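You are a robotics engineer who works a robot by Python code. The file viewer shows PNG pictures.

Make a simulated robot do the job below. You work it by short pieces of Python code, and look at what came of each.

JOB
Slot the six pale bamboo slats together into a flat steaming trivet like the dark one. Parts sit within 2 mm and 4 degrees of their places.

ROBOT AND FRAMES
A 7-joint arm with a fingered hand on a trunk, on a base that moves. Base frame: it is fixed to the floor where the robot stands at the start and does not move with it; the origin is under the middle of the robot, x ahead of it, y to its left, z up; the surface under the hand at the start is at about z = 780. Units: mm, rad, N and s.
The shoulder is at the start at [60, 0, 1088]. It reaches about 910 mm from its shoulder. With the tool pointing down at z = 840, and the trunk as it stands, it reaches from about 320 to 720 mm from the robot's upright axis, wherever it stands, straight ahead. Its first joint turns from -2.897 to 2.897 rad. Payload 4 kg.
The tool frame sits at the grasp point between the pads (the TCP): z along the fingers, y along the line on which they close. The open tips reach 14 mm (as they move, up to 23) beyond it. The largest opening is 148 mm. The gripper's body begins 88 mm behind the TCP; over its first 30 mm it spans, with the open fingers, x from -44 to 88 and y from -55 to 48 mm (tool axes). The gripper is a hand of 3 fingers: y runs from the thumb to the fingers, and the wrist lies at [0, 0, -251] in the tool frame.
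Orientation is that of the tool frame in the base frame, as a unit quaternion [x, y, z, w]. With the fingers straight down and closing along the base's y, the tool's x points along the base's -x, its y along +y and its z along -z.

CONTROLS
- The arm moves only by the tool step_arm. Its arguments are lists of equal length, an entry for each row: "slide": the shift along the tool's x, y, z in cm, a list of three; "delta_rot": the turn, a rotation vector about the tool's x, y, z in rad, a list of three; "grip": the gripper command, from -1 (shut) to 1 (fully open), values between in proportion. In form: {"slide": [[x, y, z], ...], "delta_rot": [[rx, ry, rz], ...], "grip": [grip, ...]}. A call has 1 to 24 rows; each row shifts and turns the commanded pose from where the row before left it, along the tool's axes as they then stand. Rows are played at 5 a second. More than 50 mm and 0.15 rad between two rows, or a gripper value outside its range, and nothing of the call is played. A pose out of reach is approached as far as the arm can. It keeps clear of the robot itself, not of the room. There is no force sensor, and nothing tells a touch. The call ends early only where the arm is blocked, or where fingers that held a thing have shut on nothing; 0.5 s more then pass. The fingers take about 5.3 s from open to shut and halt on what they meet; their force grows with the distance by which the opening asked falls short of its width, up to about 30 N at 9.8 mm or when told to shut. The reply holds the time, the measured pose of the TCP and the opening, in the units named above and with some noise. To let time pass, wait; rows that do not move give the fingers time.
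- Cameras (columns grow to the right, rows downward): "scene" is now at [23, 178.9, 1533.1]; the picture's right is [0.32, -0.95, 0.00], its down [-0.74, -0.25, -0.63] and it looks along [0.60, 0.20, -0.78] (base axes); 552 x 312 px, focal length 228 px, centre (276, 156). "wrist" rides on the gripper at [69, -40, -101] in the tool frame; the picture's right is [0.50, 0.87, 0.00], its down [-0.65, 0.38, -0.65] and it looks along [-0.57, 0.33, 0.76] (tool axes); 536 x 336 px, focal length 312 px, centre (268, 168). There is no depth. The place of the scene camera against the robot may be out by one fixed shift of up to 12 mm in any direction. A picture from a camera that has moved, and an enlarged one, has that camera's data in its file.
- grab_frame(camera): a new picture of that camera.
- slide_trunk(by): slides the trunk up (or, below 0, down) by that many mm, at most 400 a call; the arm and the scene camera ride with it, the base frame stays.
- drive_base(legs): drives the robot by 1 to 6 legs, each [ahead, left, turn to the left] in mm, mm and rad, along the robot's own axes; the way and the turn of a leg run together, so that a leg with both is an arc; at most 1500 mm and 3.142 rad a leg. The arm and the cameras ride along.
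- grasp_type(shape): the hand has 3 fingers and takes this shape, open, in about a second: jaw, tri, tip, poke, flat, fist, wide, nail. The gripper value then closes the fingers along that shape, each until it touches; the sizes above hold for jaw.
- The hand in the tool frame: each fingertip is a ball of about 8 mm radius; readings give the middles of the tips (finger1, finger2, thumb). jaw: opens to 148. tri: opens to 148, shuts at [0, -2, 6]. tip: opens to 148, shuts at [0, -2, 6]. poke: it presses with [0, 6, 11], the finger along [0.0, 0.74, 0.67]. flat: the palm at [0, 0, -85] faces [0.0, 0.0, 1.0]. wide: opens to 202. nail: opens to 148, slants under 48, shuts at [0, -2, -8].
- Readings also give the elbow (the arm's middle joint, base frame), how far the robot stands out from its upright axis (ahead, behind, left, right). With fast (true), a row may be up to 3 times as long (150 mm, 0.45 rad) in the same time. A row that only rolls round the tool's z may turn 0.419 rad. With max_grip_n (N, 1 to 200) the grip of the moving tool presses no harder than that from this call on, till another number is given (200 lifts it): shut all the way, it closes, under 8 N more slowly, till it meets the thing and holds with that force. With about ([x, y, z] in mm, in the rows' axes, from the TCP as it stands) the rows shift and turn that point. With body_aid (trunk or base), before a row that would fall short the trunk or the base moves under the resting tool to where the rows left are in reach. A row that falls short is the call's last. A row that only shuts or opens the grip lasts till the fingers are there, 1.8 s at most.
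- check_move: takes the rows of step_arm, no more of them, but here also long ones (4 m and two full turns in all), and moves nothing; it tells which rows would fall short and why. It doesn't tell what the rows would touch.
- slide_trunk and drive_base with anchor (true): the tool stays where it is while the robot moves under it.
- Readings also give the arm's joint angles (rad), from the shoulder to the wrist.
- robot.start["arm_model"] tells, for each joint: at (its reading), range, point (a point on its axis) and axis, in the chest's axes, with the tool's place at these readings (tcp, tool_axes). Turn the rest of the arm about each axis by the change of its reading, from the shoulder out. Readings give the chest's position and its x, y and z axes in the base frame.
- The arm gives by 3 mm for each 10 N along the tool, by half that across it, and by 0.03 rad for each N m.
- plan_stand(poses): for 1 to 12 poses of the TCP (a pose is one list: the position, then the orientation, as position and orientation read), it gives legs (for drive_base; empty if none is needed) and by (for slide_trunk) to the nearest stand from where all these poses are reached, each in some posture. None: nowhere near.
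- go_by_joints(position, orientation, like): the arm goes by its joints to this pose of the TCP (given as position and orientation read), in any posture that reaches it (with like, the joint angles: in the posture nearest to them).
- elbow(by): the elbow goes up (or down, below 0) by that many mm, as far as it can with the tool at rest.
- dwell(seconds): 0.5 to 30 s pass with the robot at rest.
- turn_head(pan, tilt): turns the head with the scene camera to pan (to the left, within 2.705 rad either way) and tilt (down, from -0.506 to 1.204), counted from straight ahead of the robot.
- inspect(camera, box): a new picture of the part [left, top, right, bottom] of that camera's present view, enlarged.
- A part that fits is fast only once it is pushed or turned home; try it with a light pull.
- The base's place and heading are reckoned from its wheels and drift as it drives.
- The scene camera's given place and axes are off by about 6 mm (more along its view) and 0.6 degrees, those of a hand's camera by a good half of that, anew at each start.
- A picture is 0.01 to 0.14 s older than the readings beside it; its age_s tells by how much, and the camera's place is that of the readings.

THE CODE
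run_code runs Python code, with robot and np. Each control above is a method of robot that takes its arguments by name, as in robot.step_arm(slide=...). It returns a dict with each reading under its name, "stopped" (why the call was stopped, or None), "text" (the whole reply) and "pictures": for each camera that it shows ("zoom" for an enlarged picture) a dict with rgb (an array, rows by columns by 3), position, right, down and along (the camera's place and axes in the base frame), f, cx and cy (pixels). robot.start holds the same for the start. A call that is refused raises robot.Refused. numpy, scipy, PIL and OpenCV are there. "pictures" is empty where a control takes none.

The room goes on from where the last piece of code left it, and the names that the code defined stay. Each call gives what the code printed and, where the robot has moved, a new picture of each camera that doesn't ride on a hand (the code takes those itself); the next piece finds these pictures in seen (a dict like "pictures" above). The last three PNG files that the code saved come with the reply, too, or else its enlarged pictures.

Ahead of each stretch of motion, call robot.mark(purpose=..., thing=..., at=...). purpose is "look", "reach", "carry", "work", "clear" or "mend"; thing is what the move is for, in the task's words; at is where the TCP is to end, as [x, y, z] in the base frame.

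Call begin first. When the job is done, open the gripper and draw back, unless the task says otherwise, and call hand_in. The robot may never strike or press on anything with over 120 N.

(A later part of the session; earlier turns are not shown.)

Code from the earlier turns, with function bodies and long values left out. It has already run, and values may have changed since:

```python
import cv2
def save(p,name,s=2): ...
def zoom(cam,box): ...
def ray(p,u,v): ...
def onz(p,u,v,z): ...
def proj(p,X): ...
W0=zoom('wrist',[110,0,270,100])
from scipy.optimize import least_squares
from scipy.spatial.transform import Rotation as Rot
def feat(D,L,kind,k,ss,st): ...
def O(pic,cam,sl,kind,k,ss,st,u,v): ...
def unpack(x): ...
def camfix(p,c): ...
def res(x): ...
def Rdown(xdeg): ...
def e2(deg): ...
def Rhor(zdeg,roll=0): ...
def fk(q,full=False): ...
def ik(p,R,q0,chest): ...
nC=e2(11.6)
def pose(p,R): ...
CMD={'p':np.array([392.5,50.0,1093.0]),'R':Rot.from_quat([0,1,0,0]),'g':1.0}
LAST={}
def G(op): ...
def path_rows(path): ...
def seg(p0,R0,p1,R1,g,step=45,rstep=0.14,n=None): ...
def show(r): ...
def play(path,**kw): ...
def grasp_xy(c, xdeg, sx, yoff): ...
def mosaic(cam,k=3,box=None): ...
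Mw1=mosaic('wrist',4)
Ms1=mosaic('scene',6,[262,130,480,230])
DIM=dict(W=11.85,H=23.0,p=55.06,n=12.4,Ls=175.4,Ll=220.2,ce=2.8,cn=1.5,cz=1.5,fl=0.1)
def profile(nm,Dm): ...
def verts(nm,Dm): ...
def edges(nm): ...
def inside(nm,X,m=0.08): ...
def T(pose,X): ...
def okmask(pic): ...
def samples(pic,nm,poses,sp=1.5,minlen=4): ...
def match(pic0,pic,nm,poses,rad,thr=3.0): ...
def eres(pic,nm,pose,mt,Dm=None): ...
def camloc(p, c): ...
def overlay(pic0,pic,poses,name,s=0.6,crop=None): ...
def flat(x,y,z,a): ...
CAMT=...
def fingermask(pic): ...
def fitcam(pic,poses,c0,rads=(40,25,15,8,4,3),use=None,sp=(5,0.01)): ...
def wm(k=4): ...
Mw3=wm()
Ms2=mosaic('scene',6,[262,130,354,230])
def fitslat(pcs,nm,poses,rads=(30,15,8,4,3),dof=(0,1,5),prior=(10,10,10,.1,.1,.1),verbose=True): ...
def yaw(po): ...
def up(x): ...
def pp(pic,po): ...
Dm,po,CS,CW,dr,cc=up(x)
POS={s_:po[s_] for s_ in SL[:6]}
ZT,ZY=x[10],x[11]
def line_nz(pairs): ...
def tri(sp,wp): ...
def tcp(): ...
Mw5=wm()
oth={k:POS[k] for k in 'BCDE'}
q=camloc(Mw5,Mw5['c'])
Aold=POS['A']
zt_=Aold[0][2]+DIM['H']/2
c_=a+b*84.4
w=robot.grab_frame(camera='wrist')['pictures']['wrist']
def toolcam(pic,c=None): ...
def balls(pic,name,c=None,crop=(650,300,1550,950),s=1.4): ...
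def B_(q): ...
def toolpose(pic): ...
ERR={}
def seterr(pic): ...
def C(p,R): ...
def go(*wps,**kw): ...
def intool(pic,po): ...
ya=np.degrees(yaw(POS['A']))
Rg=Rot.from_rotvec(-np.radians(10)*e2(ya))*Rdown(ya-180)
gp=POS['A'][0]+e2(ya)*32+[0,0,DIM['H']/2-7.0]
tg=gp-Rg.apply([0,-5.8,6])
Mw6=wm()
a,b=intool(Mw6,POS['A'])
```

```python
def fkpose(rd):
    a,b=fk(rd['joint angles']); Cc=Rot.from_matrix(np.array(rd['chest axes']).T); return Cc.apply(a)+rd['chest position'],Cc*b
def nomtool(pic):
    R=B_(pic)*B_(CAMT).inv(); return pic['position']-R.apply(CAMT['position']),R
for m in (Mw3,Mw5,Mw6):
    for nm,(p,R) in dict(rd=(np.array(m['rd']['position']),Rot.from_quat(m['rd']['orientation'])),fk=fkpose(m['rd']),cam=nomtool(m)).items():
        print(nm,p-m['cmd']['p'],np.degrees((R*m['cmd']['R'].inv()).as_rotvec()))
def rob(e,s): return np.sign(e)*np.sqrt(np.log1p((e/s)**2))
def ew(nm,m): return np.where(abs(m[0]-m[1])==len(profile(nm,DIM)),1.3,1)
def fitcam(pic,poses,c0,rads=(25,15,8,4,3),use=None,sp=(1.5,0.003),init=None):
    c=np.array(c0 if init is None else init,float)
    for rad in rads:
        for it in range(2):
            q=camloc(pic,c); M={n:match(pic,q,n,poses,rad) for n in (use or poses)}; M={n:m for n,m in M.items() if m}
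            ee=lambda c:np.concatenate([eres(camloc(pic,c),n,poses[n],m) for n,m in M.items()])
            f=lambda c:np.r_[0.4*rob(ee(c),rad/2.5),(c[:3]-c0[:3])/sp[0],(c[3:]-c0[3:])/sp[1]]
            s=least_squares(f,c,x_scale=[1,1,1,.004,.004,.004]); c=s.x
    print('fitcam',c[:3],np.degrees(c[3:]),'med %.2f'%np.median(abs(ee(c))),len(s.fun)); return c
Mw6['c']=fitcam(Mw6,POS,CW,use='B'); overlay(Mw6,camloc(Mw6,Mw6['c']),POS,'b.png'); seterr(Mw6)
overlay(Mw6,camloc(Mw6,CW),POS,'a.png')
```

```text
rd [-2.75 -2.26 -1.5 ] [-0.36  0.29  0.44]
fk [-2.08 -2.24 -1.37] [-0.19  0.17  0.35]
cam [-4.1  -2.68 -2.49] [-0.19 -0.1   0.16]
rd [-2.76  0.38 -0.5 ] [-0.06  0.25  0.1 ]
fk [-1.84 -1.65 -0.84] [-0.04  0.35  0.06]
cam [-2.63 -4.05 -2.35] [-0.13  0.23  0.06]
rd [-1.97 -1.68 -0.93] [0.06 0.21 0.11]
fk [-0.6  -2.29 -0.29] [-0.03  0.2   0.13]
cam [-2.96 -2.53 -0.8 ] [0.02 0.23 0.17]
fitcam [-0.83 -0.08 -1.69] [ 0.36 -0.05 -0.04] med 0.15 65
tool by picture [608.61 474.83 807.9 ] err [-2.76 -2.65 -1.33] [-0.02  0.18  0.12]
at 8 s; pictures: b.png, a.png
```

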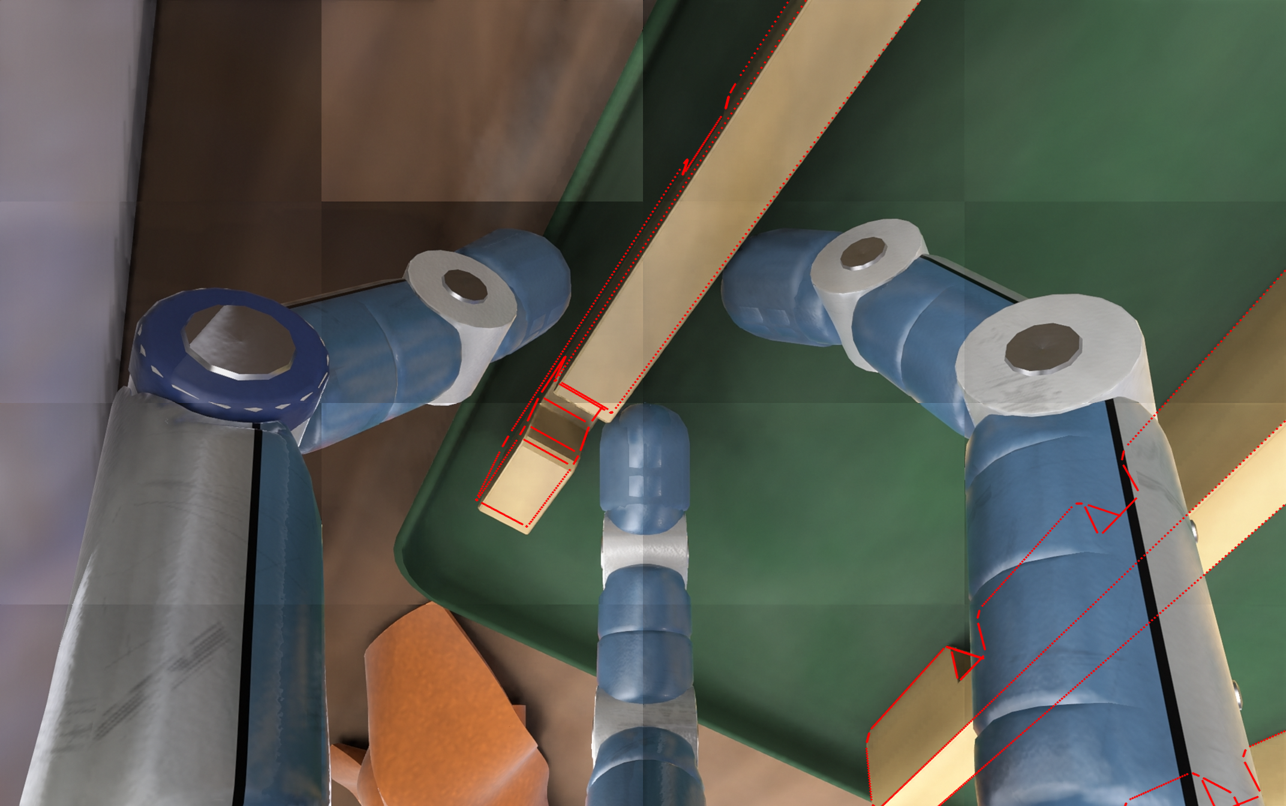

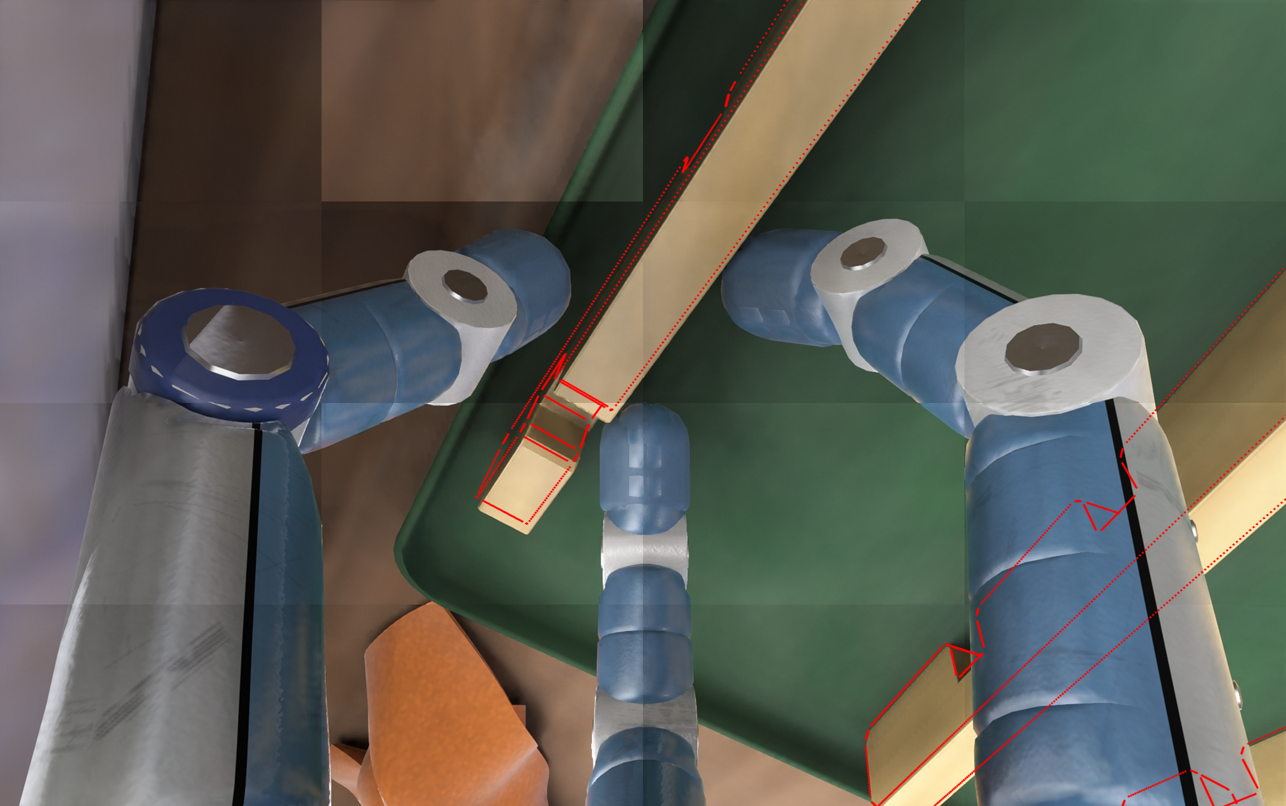

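```python
def renom(m,e0=None):
    if 'raw' not in m: m['raw']=nomtool(m)
    L=[(np.array(m['rd']['position']),Rot.from_quat(m['rd']['orientation'])),fkpose(m['rd']),m['raw']]
    p=np.mean([l[0] for l in L],0); R=Rot.concatenate([l[1] for l in L]).mean()
    if e0 is not None: p=0.4*p+0.6*(m['cmd']['p']+e0)
    m['position']=p+R.apply(CAMT['position']); m['right'],m['down'],m['along']=(R*B_(CAMT)).as_matrix().T; m['tool']=(p,R)
for m in (Mw3,Mw5,Mw6): renom(m,np.array([-2.4,-2.1,-1.2]))
Ms5=zoom('scene',[270,125,362,177]); Ms5['cam']='scene'
STATE={k:[POS[k][0][0],POS[k][0][1],yaw(POS[k]),'T' if k=='L' else 'Y'] for k in POS}
STATE['A0']=[*po['A0'][0][:2],yaw(po['A0']),'Y']; STATE['A1']=[*Aold[0][:2],yaw(Aold),'Y']
def sets(a): return [a,'B','C','D','E','L']
for p_ in (Ms1,Mw1): p_['sl']=sets('A0')
for p_ in (Ms2,Mw3): p_['sl']=sets('A1')
for p_ in (Ms5,Mw5,Mw6): p_['sl']=sets('A')
def spose(k,st=None,Z=None,H=None):
    s=(st or STATE)[k]; Z=Z or dict(T=ZT,Y=ZY); return flat(s[0],s[1],Z[s[3]]+(H or DIM['H'])/2,s[2])
Ms1['c']=cc[2]; Mw1['c']=cc[3]; Ms2['c']=cc[4]; Ms5['c']=fitcam(Ms5,POS,CS,(6,4,3))
for m in (Mw3,Mw5,Mw6): m['c']=fitcam(m,{k[0]:spose(k) for k in m['sl']},CW)
def bundle(pics,free,dims=(),rads=(8,4,3),cal=True):
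    global CW,CS,ZT,ZY
    nd=len(dims); nf=len(free)
    x=np.r_[[DIM[k] for k in dims],ZT,ZY,CS,CW,np.concatenate([STATE[k][:3] for k in free]),np.concatenate([p['c'] for p in pics])]; x0=x.copy()
    def up(x):
        Dm=dict(DIM); Dm.update(zip(dims,x[:nd])); y=x[nd:]; st=dict(STATE)
        for i,k in enumerate(free): st[k]=[*y[14+3*i:17+3*i],STATE[k][3]]
        return Dm,dict(T=y[0],Y=y[1]),y[2:8],y[8:14],st,y[14+3*nf:].reshape(-1,6)
    for rad in rads:
        Dm,Z,_,_,st,cc=up(x); DIM.update(Dm); M=[]
        for i,p in enumerate(pics):
            d={k[0]:spose(k,st,Z) for k in p['sl']}; d.update(p.get('occ',{}))
            for k in p['sl']:
                m=match(p,camloc(p,cc[i]),k[0],d,rad if p['cam']=='wrist' else 3)
                if m: M.append((i,p,k,m))
        def f(x):
            Dm,Z,cs_,cw_,st,cc=up(x); qs=[camloc(p,c) for p,c in zip(pics,cc)]; ps={k:spose(k,st,Z,Dm['H']) for k in st}
            r=[rob(eres(qs[i],k[0],ps[k],m,Dm),rad/3)*(0.5 if p['cam']=='wrist' else 0.3) for i,p,k,m in M]
            for p,c in zip(pics,cc):
                e=c-(cs_ if p['cam']=='scene' else cw_); r.append(np.r_[e[:3]/(0.6 if 'tool' in p else 1.1),e[3:]/0.002])
            r.append(np.r_[cs_[:3]/7,cs_[3:]/0.008,cw_[:3]/2.5,cw_[3:]/0.005] if cal else (x-x0)[nd:nd+14]/np.r_[1,1,[1]*3,[.002]*3,[.3]*3,[.001]*3])
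            return np.concatenate(r)
        x=least_squares(f,x,x_scale='jac',max_nfev=10).x
    Dm,Z,CS,CW,st,cc=up(x); DIM.update(Dm); ZT,ZY=Z['T'],Z['Y']; STATE.update(st)
    print({k:round(float(v),2) for k,v in Dm.items()},ZT,ZY); print('CS',CS[:3],np.degrees(CS[3:]),'CW',CW[:3],np.degrees(CW[3:]))
    for p,c in zip(pics,cc): p['c']=c; e=c-(CS if p['cam']=='scene' else CW); print(p['cam'],e[:3],np.degrees(e[3:]))
    for k in free: print(k,np.array(STATE[k][:2]),round(np.degrees(STATE[k][2]),2))
bundle([Ms1,Mw1,Ms2,Mw3,Ms5,Mw5,Mw6],list(STATE),dims=('W','H','p','n','Ls','Ll','fl'))
POS={k:spose(k) for k in 'LABCDE'}
seterr(Mw6); a,b=intool(Mw6,POS['A']); print(a,b.as_euler('ZYX',degrees=True)); overlay(Mw6,camloc(Mw6,Mw6['c']),POS,'b.png')
```

```text
fitcam [-0.5  13.08  5.26] [-0.25  0.1   0.26] med 0.42 1263
fitcam [ 0.96 -0.13 -0.78] [ 0.35 -0.29 -0.07] med 0.31 895
fitcam [-0.22  1.13 -2.12] [0.42 0.03 0.05] med 0.70 540
fitcam [-0.91  0.83 -1.98] [ 0.38 -0.16  0.34] med 0.46 319
{'W': 12.05, 'H': 23.54, 'p': 55.13, 'n': 12.31, 'Ls': 175.66, 'Ll': 221.05, 'ce': 2.99, 'cn': 2.0, 'cz': 2.0, 'fl': 0.33} 777.3131279422469 780.7332222243623
CS [-1.27 10.77  4.75] [-0.41  0.05  0.1 ] CW [-1.97 -0.67  0.1 ] [ 0.26 -0.   -0.  ]
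scene [0.35 0.43 0.07] [ 0.01  0.   -0.03]
wrist [-0.07  0.63 -0.89] [-0.03  0.11 -0.03]
scene [ 0.1  -0.39  0.51] [-0.05 -0.03 -0.01]
wrist [ 0.96 -0.8   0.12] [ 0.07 -0.25 -0.08]
scene [-0.48  0.23 -0.47] [0.01 0.03 0.04]
wrist [-0.04 -0.02 -0.1 ] [0.06 0.13 0.11]
wrist [-1.02  0.6   0.25] [-0.06  0.01  0.01]
L [468.81 -49.04] 100.07
A [621.74 444.61] 99.78
B [512.08 439.43] 114.08
C [456.33 339.15] 102.1
D [414.11 418.86] 101.39
E [363.56 324.86] 88.72
A0 [573.15 388.87] 102.11
A1 [611.89 433.6 ] 101.23
tool by picture [609.43 476.53 808.6 ] err [-1.94 -0.95 -0.63] [0.05 0.27 0.15]
[33.5  -3.8  17.11] [ 179.96    0.14 -169.88]
at 8 s; pictures: b.png
```

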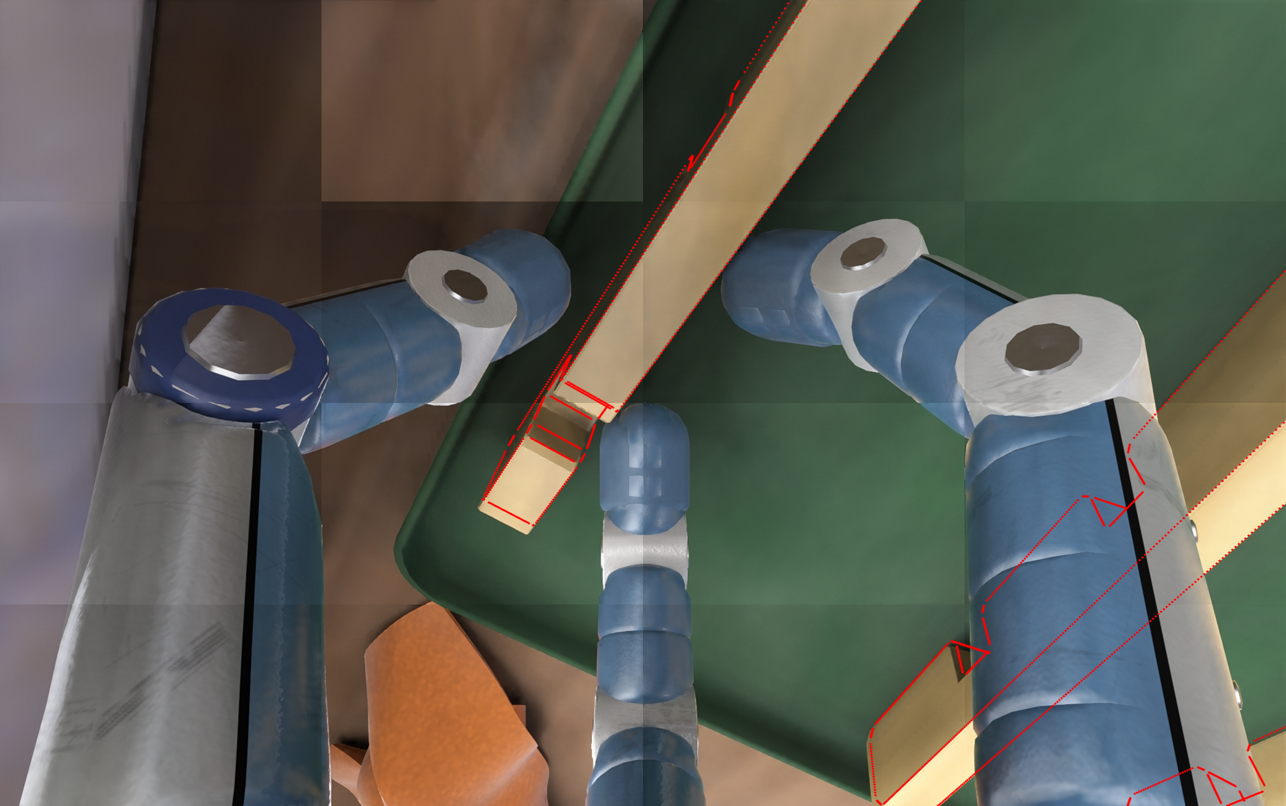

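```python
import io,contextlib
def score(pic,q,poses,use=None):
    s=0
    for n in (use or poses):
        m=match(pic,q,n,poses,3,thr=4)
        if m:
            V=verts(n,DIM); lng=abs(V[m[0],0]-V[m[1],0])>5
            s+=(np.exp(-(eres(q,n,poses[n],m)/2)**2)*np.where(lng,0.5,1.5)).sum()
    return s
def fitcam_ms(pic,poses,shifts=(-4,-2,0,2,4),use=None,**kw):
    best=None; ax=B_(CAMT).inv().apply([1,0,0])
    for sh in shifts:
        with contextlib.redirect_stdout(io.StringIO()):
            c0=CW+np.r_[ax*sh,0,0,0]; c=fitcam(pic,poses,c0,rads=(16,8,4),use=use,**kw); c=fitcam(pic,poses,CW,rads=(3,),init=c,use=use,**kw)
        s=score(pic,camloc(pic,c),poses,use)
        if best is None or s>best[0]: best=(s,c)
    print('best',round(best[0]),(best[1]-CW)[:3],np.degrees((best[1]-CW)[3:])); return best[1]
for m in (Mw3,Mw5,Mw6): m['c']=fitcam_ms(m,{k[0]:spose(k) for k in m['sl']},sp=(2.5,0.005))
bundle([Ms1,Mw1,Ms2,Mw3,Ms5,Mw5,Mw6],list(STATE),dims=('W','H','p','n','Ls','Ll','fl'),rads=(5,3,3))
POS={k:spose(k) for k in 'LABCDE'}
seterr(Mw6); a,b=intool(Mw6,POS['A']); print(a,b.as_euler('ZYX',degrees=True)); overlay(Mw6,camloc(Mw6,Mw6['c']),POS,'b.png');overlay(Mw5,camloc(Mw5,Mw5['c']),POS,'a.png'); balls(Mw6,'c.png')
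```

```text
best 646 [ 1.13 -0.95  0.04] [ 0.04 -0.3  -0.08]
best 450 [-0.41 -0.48  0.28] [0.02 0.3  0.25]
best 275 [ 0.77 -1.56 -0.77] [-0.03 -0.07 -0.  ]
{'W': 12.02, 'H': 23.54, 'p': 55.19, 'n': 12.35, 'Ls': 175.72, 'Ll': 221.11, 'ce': 2.99, 'cn': 2.0, 'cz': 2.0, 'fl': 0.35} 777.0190858541312 781.2928667511659
CS [-0.38 10.33  4.  ] [-0.42 -0.06  0.06] CW [-1.83 -0.35 -0.12] [ 0.26  0.   -0.02]
scene [ 0.09  0.43 -0.11] [ 0.01  0.02 -0.01]
wrist [-0.07  0.79 -1.07] [-0.03  0.16 -0.04]
scene [-0.04 -0.38  0.35] [-0.04 -0.01  0.01]
wrist [ 0.58 -0.44  0.25] [ 0.04 -0.26 -0.09]
scene [-0.06  0.21 -0.15] [ 0.01 -0.01 -0.  ]
wrist [-0.42  0.4   0.17] [0.04 0.13 0.12]
wrist [-0.25 -0.22 -0.11] [ 0.   -0.04  0.  ]
L [469.51 -48.85] 100.11
A [621.26 446.31] 99.8
B [511.84 440.11] 114.12
C [456.19 339.72] 102.14
D [413.87 419.44] 101.44
E [363.4  325.33] 88.78
A0 [572.97 389.59] 102.15
A1 [611.67 434.41] 101.24
tool by picture [609.6  475.38 808.25] err [-1.77 -2.1  -0.98] [0.04 0.19 0.11]
[30.58 -3.8  16.19] [ 179.92    0.17 -169.82]
at 8 s; pictures: b.png, a.png, c.png
```

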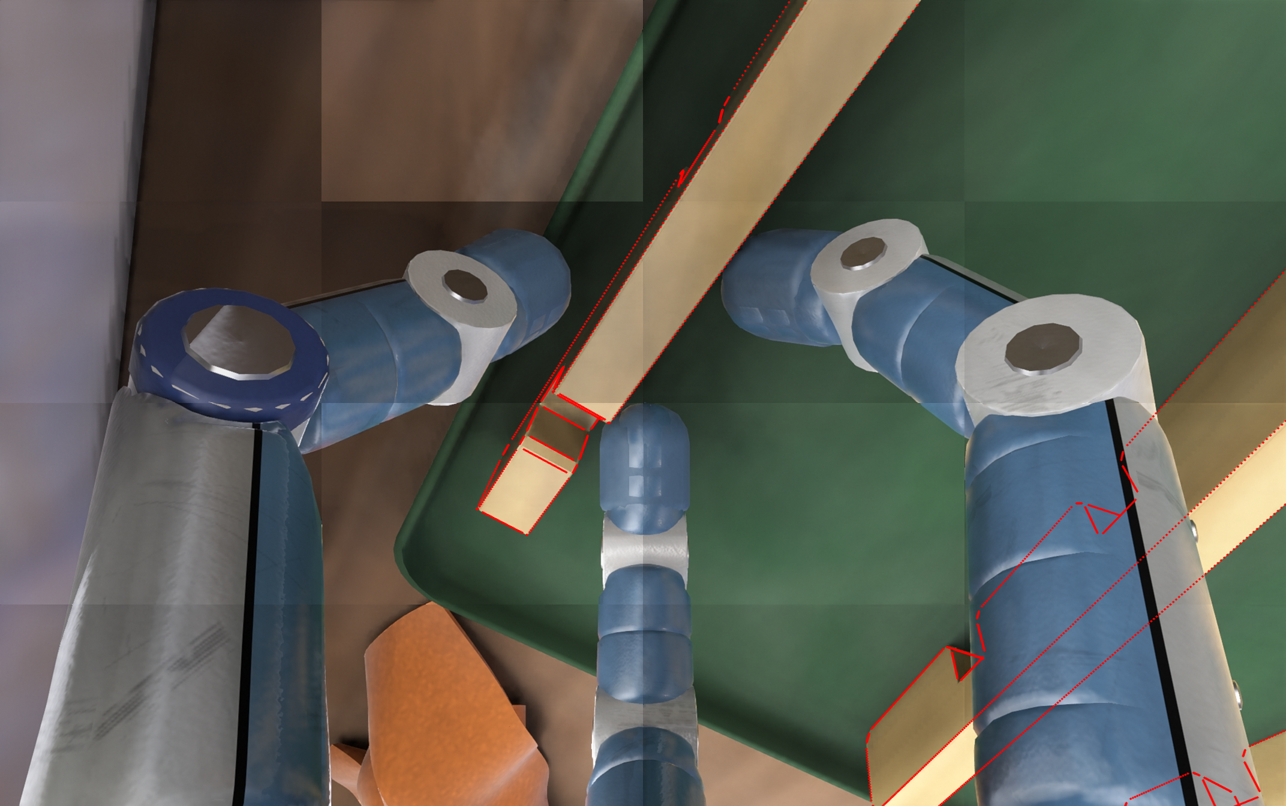

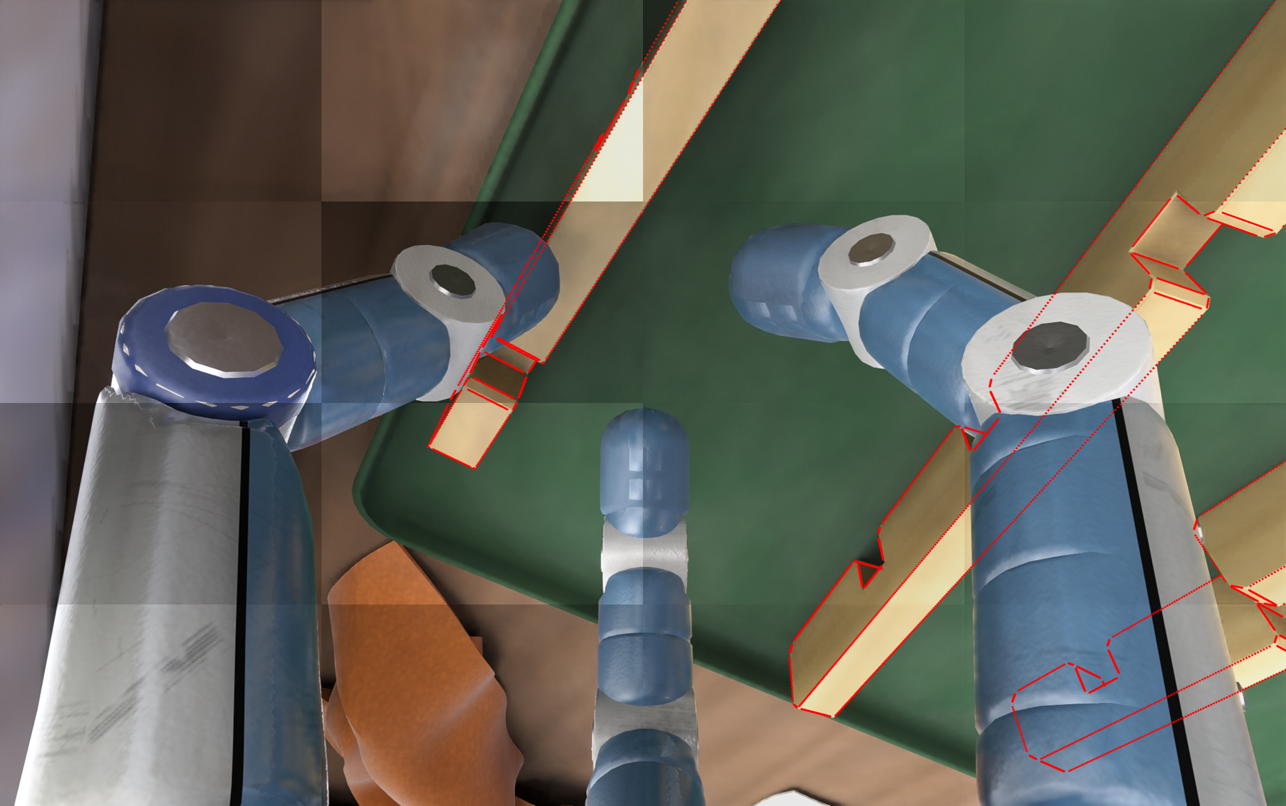

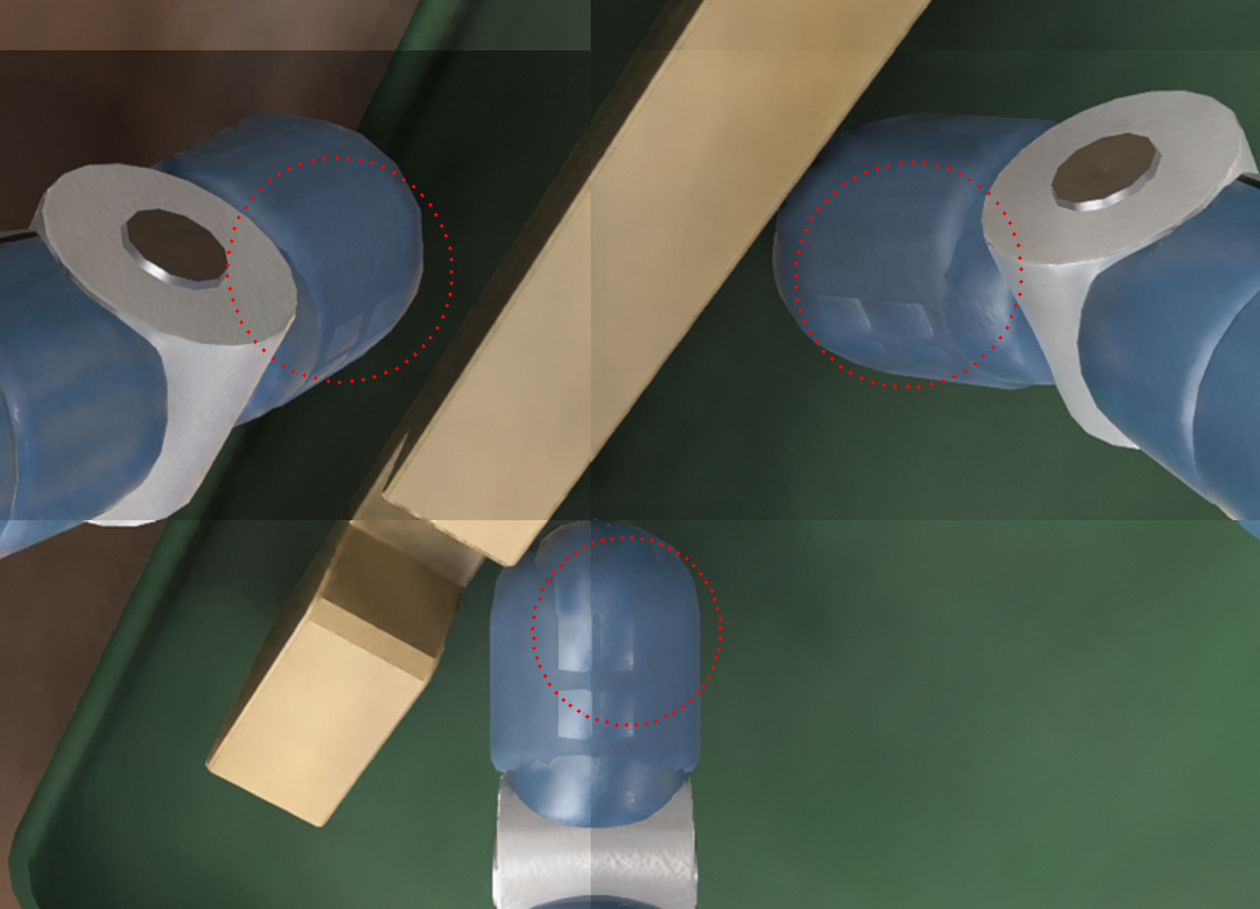

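```python
TIPUV=np.array([[885,263],[595,618],[312,255]])/1.4+[650,300]; TIP3=np.array([[20.5,11.9,6],[-20.7,12.0,6],[0,-23.8,6]])
def tipres(cw_): return ((proj(camloc(dict(CAMT,f=Mw6['f'],cx=Mw6['cx'],cy=Mw6['cy']),cw_),TIP3)-TIPUV)/4).ravel()
import inspect as _i
def bundle(pics,free,dims=(),rads=(8,4,3),cal=True):
    global CW,CS,ZT,ZY
    nd=len(dims); nf=len(free)
    x=np.r_[[DIM[k] for k in dims],ZT,ZY,CS,CW,np.concatenate([STATE[k][:3] for k in free]),np.concatenate([p['c'] for p in pics])]; x0=x.copy()
    def up(x):
        Dm=dict(DIM); Dm.update(zip(dims,x[:nd])); y=x[nd:]; st=dict(STATE)
        for i,k in enumerate(free): st[k]=[*y[14+3*i:17+3*i],STATE[k][3]]
        return Dm,dict(T=y[0],Y=y[1]),y[2:8],y[8:14],st,y[14+3*nf:].reshape(-1,6)
    for rad in rads:
        Dm,Z,_,_,st,cc=up(x); DIM.update(Dm); M=[]
        for i,p in enumerate(pics):
            d={k[0]:spose(k,st,Z) for k in p['sl']}; d.update(p.get('occ',{}))
            for k in p['sl']:
                m=match(p,camloc(p,cc[i]),k[0],d,rad if p['cam']=='wrist' else 3)
                if m: M.append((i,p,k,m))
        def f(x):
            Dm,Z,cs_,cw_,st,cc=up(x); qs=[camloc(p,c) for p,c in zip(pics,cc)]; ps={k:spose(k,st,Z,Dm['H']) for k in st}
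            r=[rob(eres(qs[i],k[0],ps[k],m,Dm),rad/2.5)*(0.4 if p['cam']=='wrist' else 0.3) for i,p,k,m in M]
            for p,c in zip(pics,cc):
                e=c-(cs_ if p['cam']=='scene' else cw_); r.append(np.r_[e[:3]/(0.7 if 'tool' in p else 1.1),e[3:]/0.002])
            r.append(np.r_[cs_[:3]/7,cs_[3:]/0.008,cw_[:3]/2.5,cw_[3:]/0.005,tipres(cw_)] if cal else (x-x0)[nd:nd+14]/np.r_[1,1,[1]*3,[.002]*3,[.1]*3,[.0005]*3])
            return np.concatenate(r)
        x=least_squares(f,x,x_scale='jac',max_nfev=10).x
    Dm,Z,CS,CW,st,cc=up(x); DIM.update(Dm); ZT,ZY=Z['T'],Z['Y']; STATE.update(st)
    print({k:round(float(v),2) for k,v in Dm.items()},ZT,ZY); print('CS',CS[:3],np.degrees(CS[3:]),'CW',CW[:3],np.degrees(CW[3:]))
    for p,c in zip(pics,cc): p['c']=c; e=c-(CS if p['cam']=='scene' else CW); print(p['cam'],e[:3],np.degrees(e[3:]))
    for k in free: print(k,np.array(STATE[k][:2]),round(np.degrees(STATE[k][2]),2))
bundle([Ms1,Mw1,Ms2,Mw3,Ms5,Mw5,Mw6],list(STATE),dims=('W','H','p','n','Ls','Ll','fl'),rads=(4,3))
POS={k:spose(k) for k in 'LABCDE'}
seterr(Mw6); a,b=intool(Mw6,POS['A']); print(a,b.as_euler('ZYX',degrees=True),tipres(CW)*4)
ya=np.degrees(yaw(POS['A']))
Rg=Rot.from_rotvec(-np.radians(10)*e2(ya))*Rdown(ya-180)
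gp=POS['A'][0]+e2(ya)*32+[0,0,DIM['H']/2-7.0]
tg=gp-Rg.apply([0,-4.9,6]); print('shift',tg-toolpose(Mw6)[0])
print('rim outer',line_nz([(camloc(Mw3,Mw3['c']),472,0),(camloc(Mw5,Mw5['c']),933,0)]))
th=tg+Rg.apply([0,-23.5,6]); print('thumb',th@nC,th[2])
```

```text
{'W': 11.97, 'H': 23.46, 'p': 54.96, 'n': 12.28, 'Ls': 175.05, 'Ll': 220.29, 'ce': 2.99, 'cn': 2.0, 'cz': 2.0, 'fl': 0.34} 778.8630134391259 782.7029825616034
CS [-0.48 10.59  5.87] [-0.42 -0.02  0.04] CW [-0.4   0.63 -0.34] [ 0.25 -0.01 -0.03]
scene [ 0.09  0.4  -0.13] [ 0.01  0.02 -0.01]
wrist [-0.56 -0.02 -0.77] [ 0.    0.11 -0.05]
scene [-0.06 -0.28  0.34] [-0.03 -0.01  0.01]
wrist [ 0.27 -0.42  0.53] [ 0.04 -0.22 -0.07]
scene [-0.05  0.14 -0.06] [ 0.   -0.01 -0.  ]
wrist [-0.34  0.43  0.06] [0.   0.1  0.12]
wrist [-0.3  -0.03 -0.36] [ 0.   -0.03  0.01]
L [468.39 -47.39] 100.12
A [619.75 445.73] 99.8
B [510.8  439.53] 114.14
C [455.36 339.58] 102.14
D [413.2  418.97] 101.45
E [362.91 325.26] 88.77
A0 [571.7 389.2] 102.17
A1 [610.23 433.84] 101.26
tool by picture [609.59 475.39 808.57] err [-1.77 -2.09 -0.66] [0.03 0.2  0.11]
[30.91 -2.43 14.88] [ 179.91    0.17 -169.82] [-0.39 -2.2   2.15  0.09  0.41  2.4 ]
shift [-1.07  0.88 -4.35]
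rim outer [719.85 794.08]
thumb 716.0292053167417 802.392277187141
at 8 s; pictures: none, as the robot has not moved
```

```python
def wm(k=4):
    m=mosaic('wrist',k); fingermask(m); m['rd']={kk:LAST[kk] for kk in ('position','orientation','joint angles','chest position','chest axes')}; m['cmd']=dict(CMD); renom(m); m['c']=CW.copy(); return m
r=play(go((tg,Rg,G(28)),(tg,Rg,-1)),max_grip_n=12)
Mw7=wm()
def fitslat(pcs,nm,poses,rads=(16,8,4,3),dof=(0,1,5),prior=(10,10,10,.1,.1,.1),shifts=(-3,-1.5,0,1.5,3),verbose=True):
    poses=dict(poses); p0=poses[nm]; dof=list(dof); pr=np.array(prior)[dof]; best=None
    def mk(x):
        d=np.zeros(6); d[dof]=x; return (p0[0]+p0[1].apply(d[:3]),p0[1]*Rot.from_rotvec(d[3:]))
    for sh in shifts:
        x=np.zeros(len(dof)); x[0]=sh; xi=x.copy()
        for rad in rads:
            for it in range(2):
                poses[nm]=mk(x); M=[(q,match(p,q,nm,poses,rad if p['cam']=='wrist' else max(3,rad/4))) for p,q in pcs]; M=[m for m in M if m[1]]
                ee=lambda x:np.concatenate([eres(q,nm,mk(x),m) for q,m in M])
                x=least_squares(lambda x:np.r_[0.5*rob(ee(x),rad/2.5),(x-xi)/pr],x,x_scale=pr).x
        poses[nm]=mk(x); s=sum(score(p,q,poses,nm) for p,q in pcs)
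        if best is None or s>best[0]: best=(s,mk(x),np.median(abs(ee(x))))
    po=best[1]
    if verbose: print(nm,po[0],po[1].as_euler('ZYX',degrees=True),'score %.0f med %.2f'%(best[0],best[2]))
    return po
def fithand(pic,nm,h0,**kw):
    return fitslat([(pic,toolcam(pic))],nm,{nm:h0},dof=range(6),**dict(dict(prior=(4,2,2,.08,.04,.02)),**kw))
HA=fithand(Mw7,'A',(Rg.inv().apply(POS['A'][0]-tg),Rg.inv()*POS['A'][1]))
overlay(Mw7,toolcam(Mw7),{'A':HA},'a.png')
```

```text
stopped None
time_s 9.8
position [612.0, 477.6, 807.7]
opening 10.8
fingertips [[5.2, 3.9, 4.8], [-6.7, 4.0, 3.5], [0.4, -19.6, 6.3]]
joint angles [-0.361, 1.173, 0.295, 0.96, -0.428, 0.883, -2.606]
chest position [-38.6, 177.4, 1087.7]
err [ 1.71 -0.75  2.82] [-0.02 -0.48 -0.01]
A [29.91 -3.12 14.93] [-178.07    0.04 -164.56] score 191 med 0.14
at 10 s; pictures: scene, a.png
```

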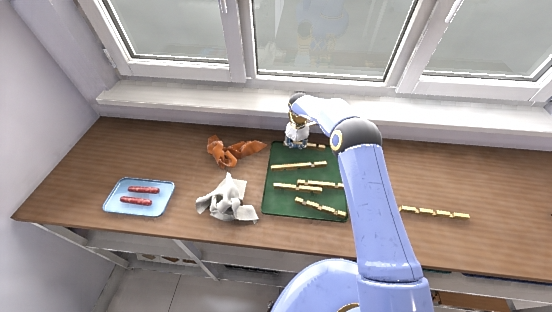

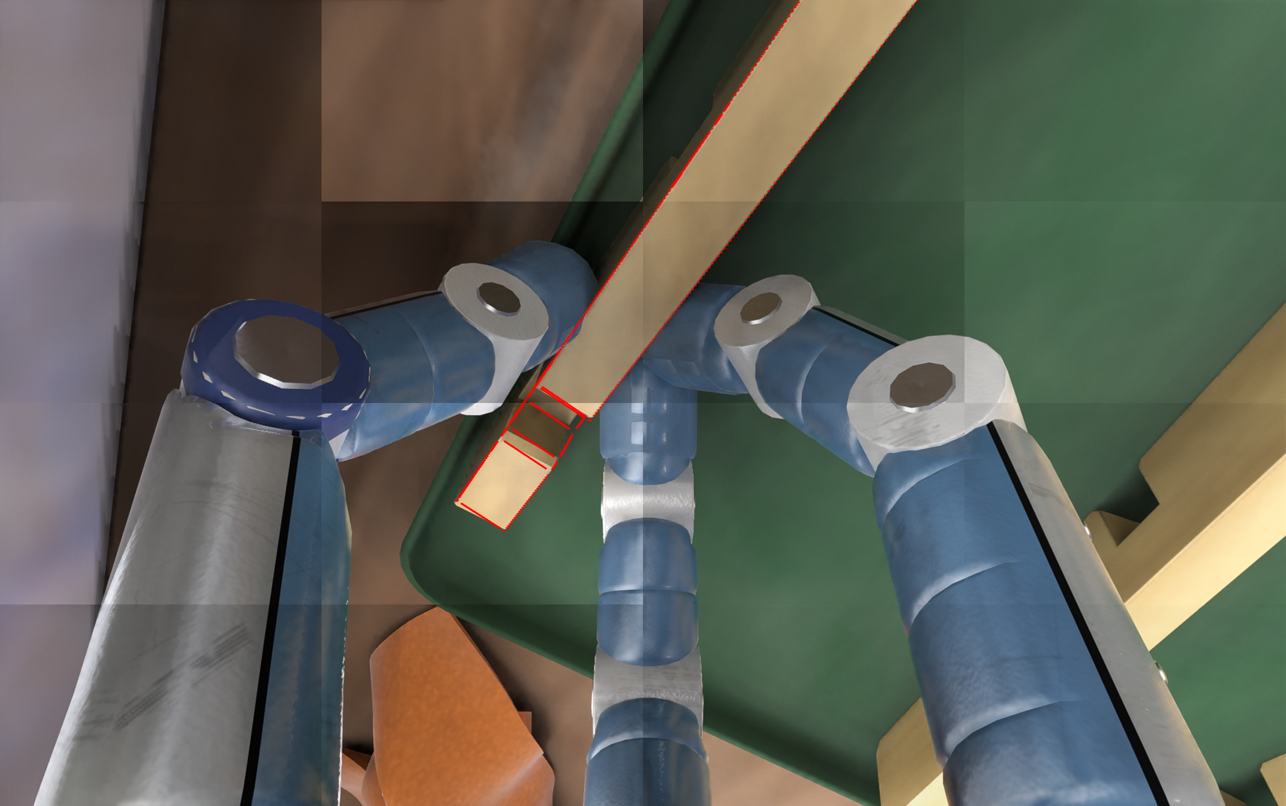

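```python
print(r['text'])
save(zoom('scene',[270,125,362,177]),'c.png'); balls(Mw7,'b.png')
save(zoom('wrist',[200,80,334,200]),'a.png')
print(Mw7['tool'][0]-CMD['p'],Mw7['raw'][0]-CMD['p'])
Mw7['c']=fitcam_ms(Mw7,POS,use='B'); print(toolpose(Mw7)[0]-CMD['p'])
```

```text
time_s: 9.8
position: [612.0, 477.6, 807.7]
orientation: [0.761, -0.642, 0.061, -0.07]
opening: 10.8
shape: jaw
fingertips: [[5.2, 3.9, 4.8], [-6.7, 4.0, 3.5], [0.4, -19.6, 6.3]]
joint angles: [-0.361, 1.173, 0.295, 0.96, -0.428, 0.883, -2.606]
elbow: [317.9, 304.2, 1187.2]
joints allow a turn about the tool's z of: [6.283, -0.524]
trunk travel left (down, up): [-523.0, 67.0]
robot x, y, heading: [-37.2, 178.0, -0.002]
stands out: [705.0, 325.0, 349.0, 305.0]
chest position: [-38.6, 177.4, 1087.7]
chest axes: [[1.0, -0.0011, 0.0], [0.0011, 1.0, 0.0], [0.0, 0.0, 1.0]]
head pan, tilt: [0.325, 0.887]
[ 1.36 -1.32  2.55] [ 0.1  -1.35  1.61]
best 54 [0.3  0.22 0.27] [ 0.03 -0.05 -0.02]
[ 1.07 -1.2   2.4 ]
at 10 s; pictures: c.png, b.png, a.png
```

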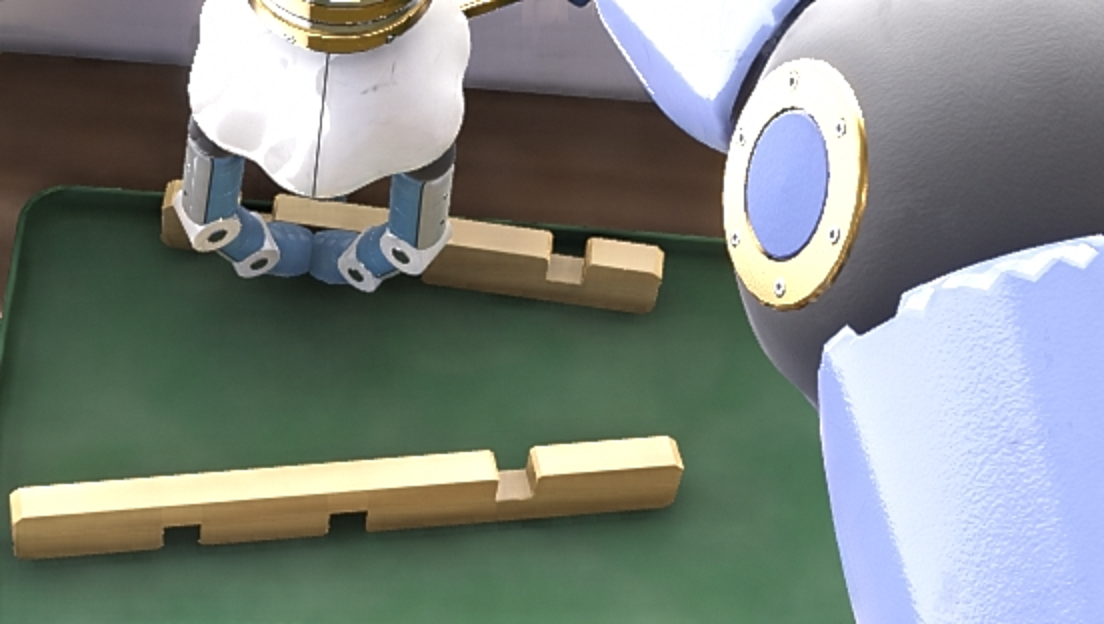

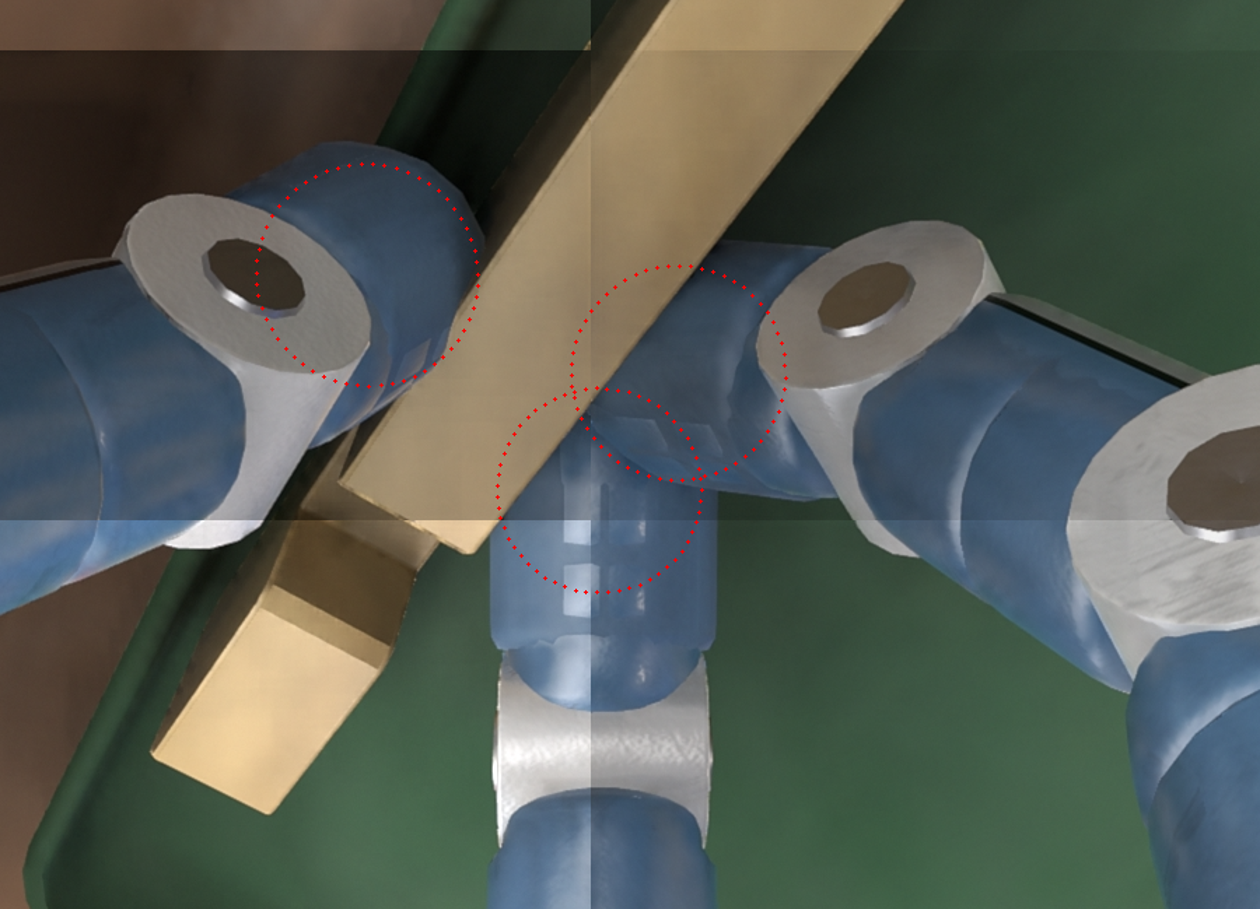

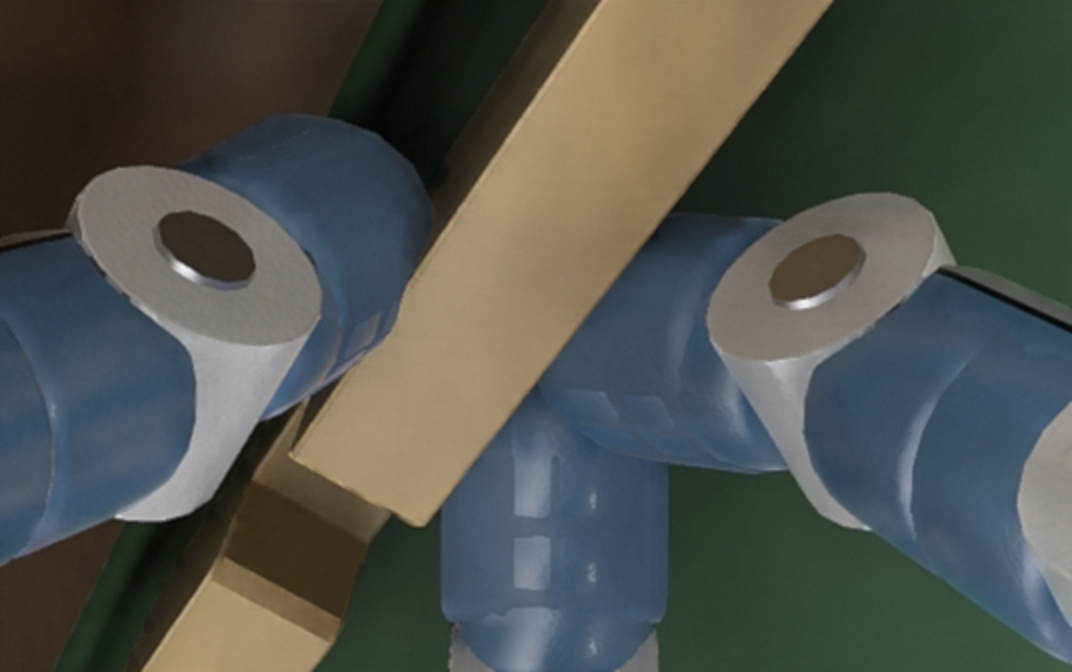

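```python
for ro in (0,5):
    h0=(np.array([31,-7,12.]),Rot.from_euler('ZYX',[-178,0,-180+ro],degrees=True))
    HA=fithand(Mw7,'A',h0,rads=(30,16,8,4,3))
    print(HA[1].inv().apply(Mw7['tips']-HA[0]))
    p_,R_=toolpose(Mw7); print(T((p_,R_),T(HA,verts('A',DIM)))[:,2].min()-ZY, T((p_,R_),T(HA,np.array([[85,6,-11.7],[-85,6,-11.7]])))[:,2]-ZY)
overlay(Mw7,toolcam(Mw7),{'A':HA},'a.png',1.3,[650,0,1600,950])
q=camloc(Mw7,Mw7['c']); print(onz(q,668/.6,0,794)@nC, onz(camloc(Mw6,Mw6['c']),657/.6,0,794)@nC)
```

```text
A [32.47 -5.23 13.47] [-177.9     0.61 -172.75] score 186 med 0.31
[[ 27.01  11.1    7.04]
 [ 38.91  11.78   8.14]
 [ 32.65 -12.22   8.43]]
-0.8866188814698717 [ 1.61 -0.86]
A [29.85 -3.1  14.99] [-178.07    0.05 -164.57] score 191 med 0.12
[[ 24.41  10.25   7.72]
 [ 36.3   11.08   8.83]
 [ 30.   -12.63  12.47]]
-2.0189660832530762 [-0.28 -1.02]
720.1814313941231 719.4753918643972
at 10 s; pictures: a.png
```

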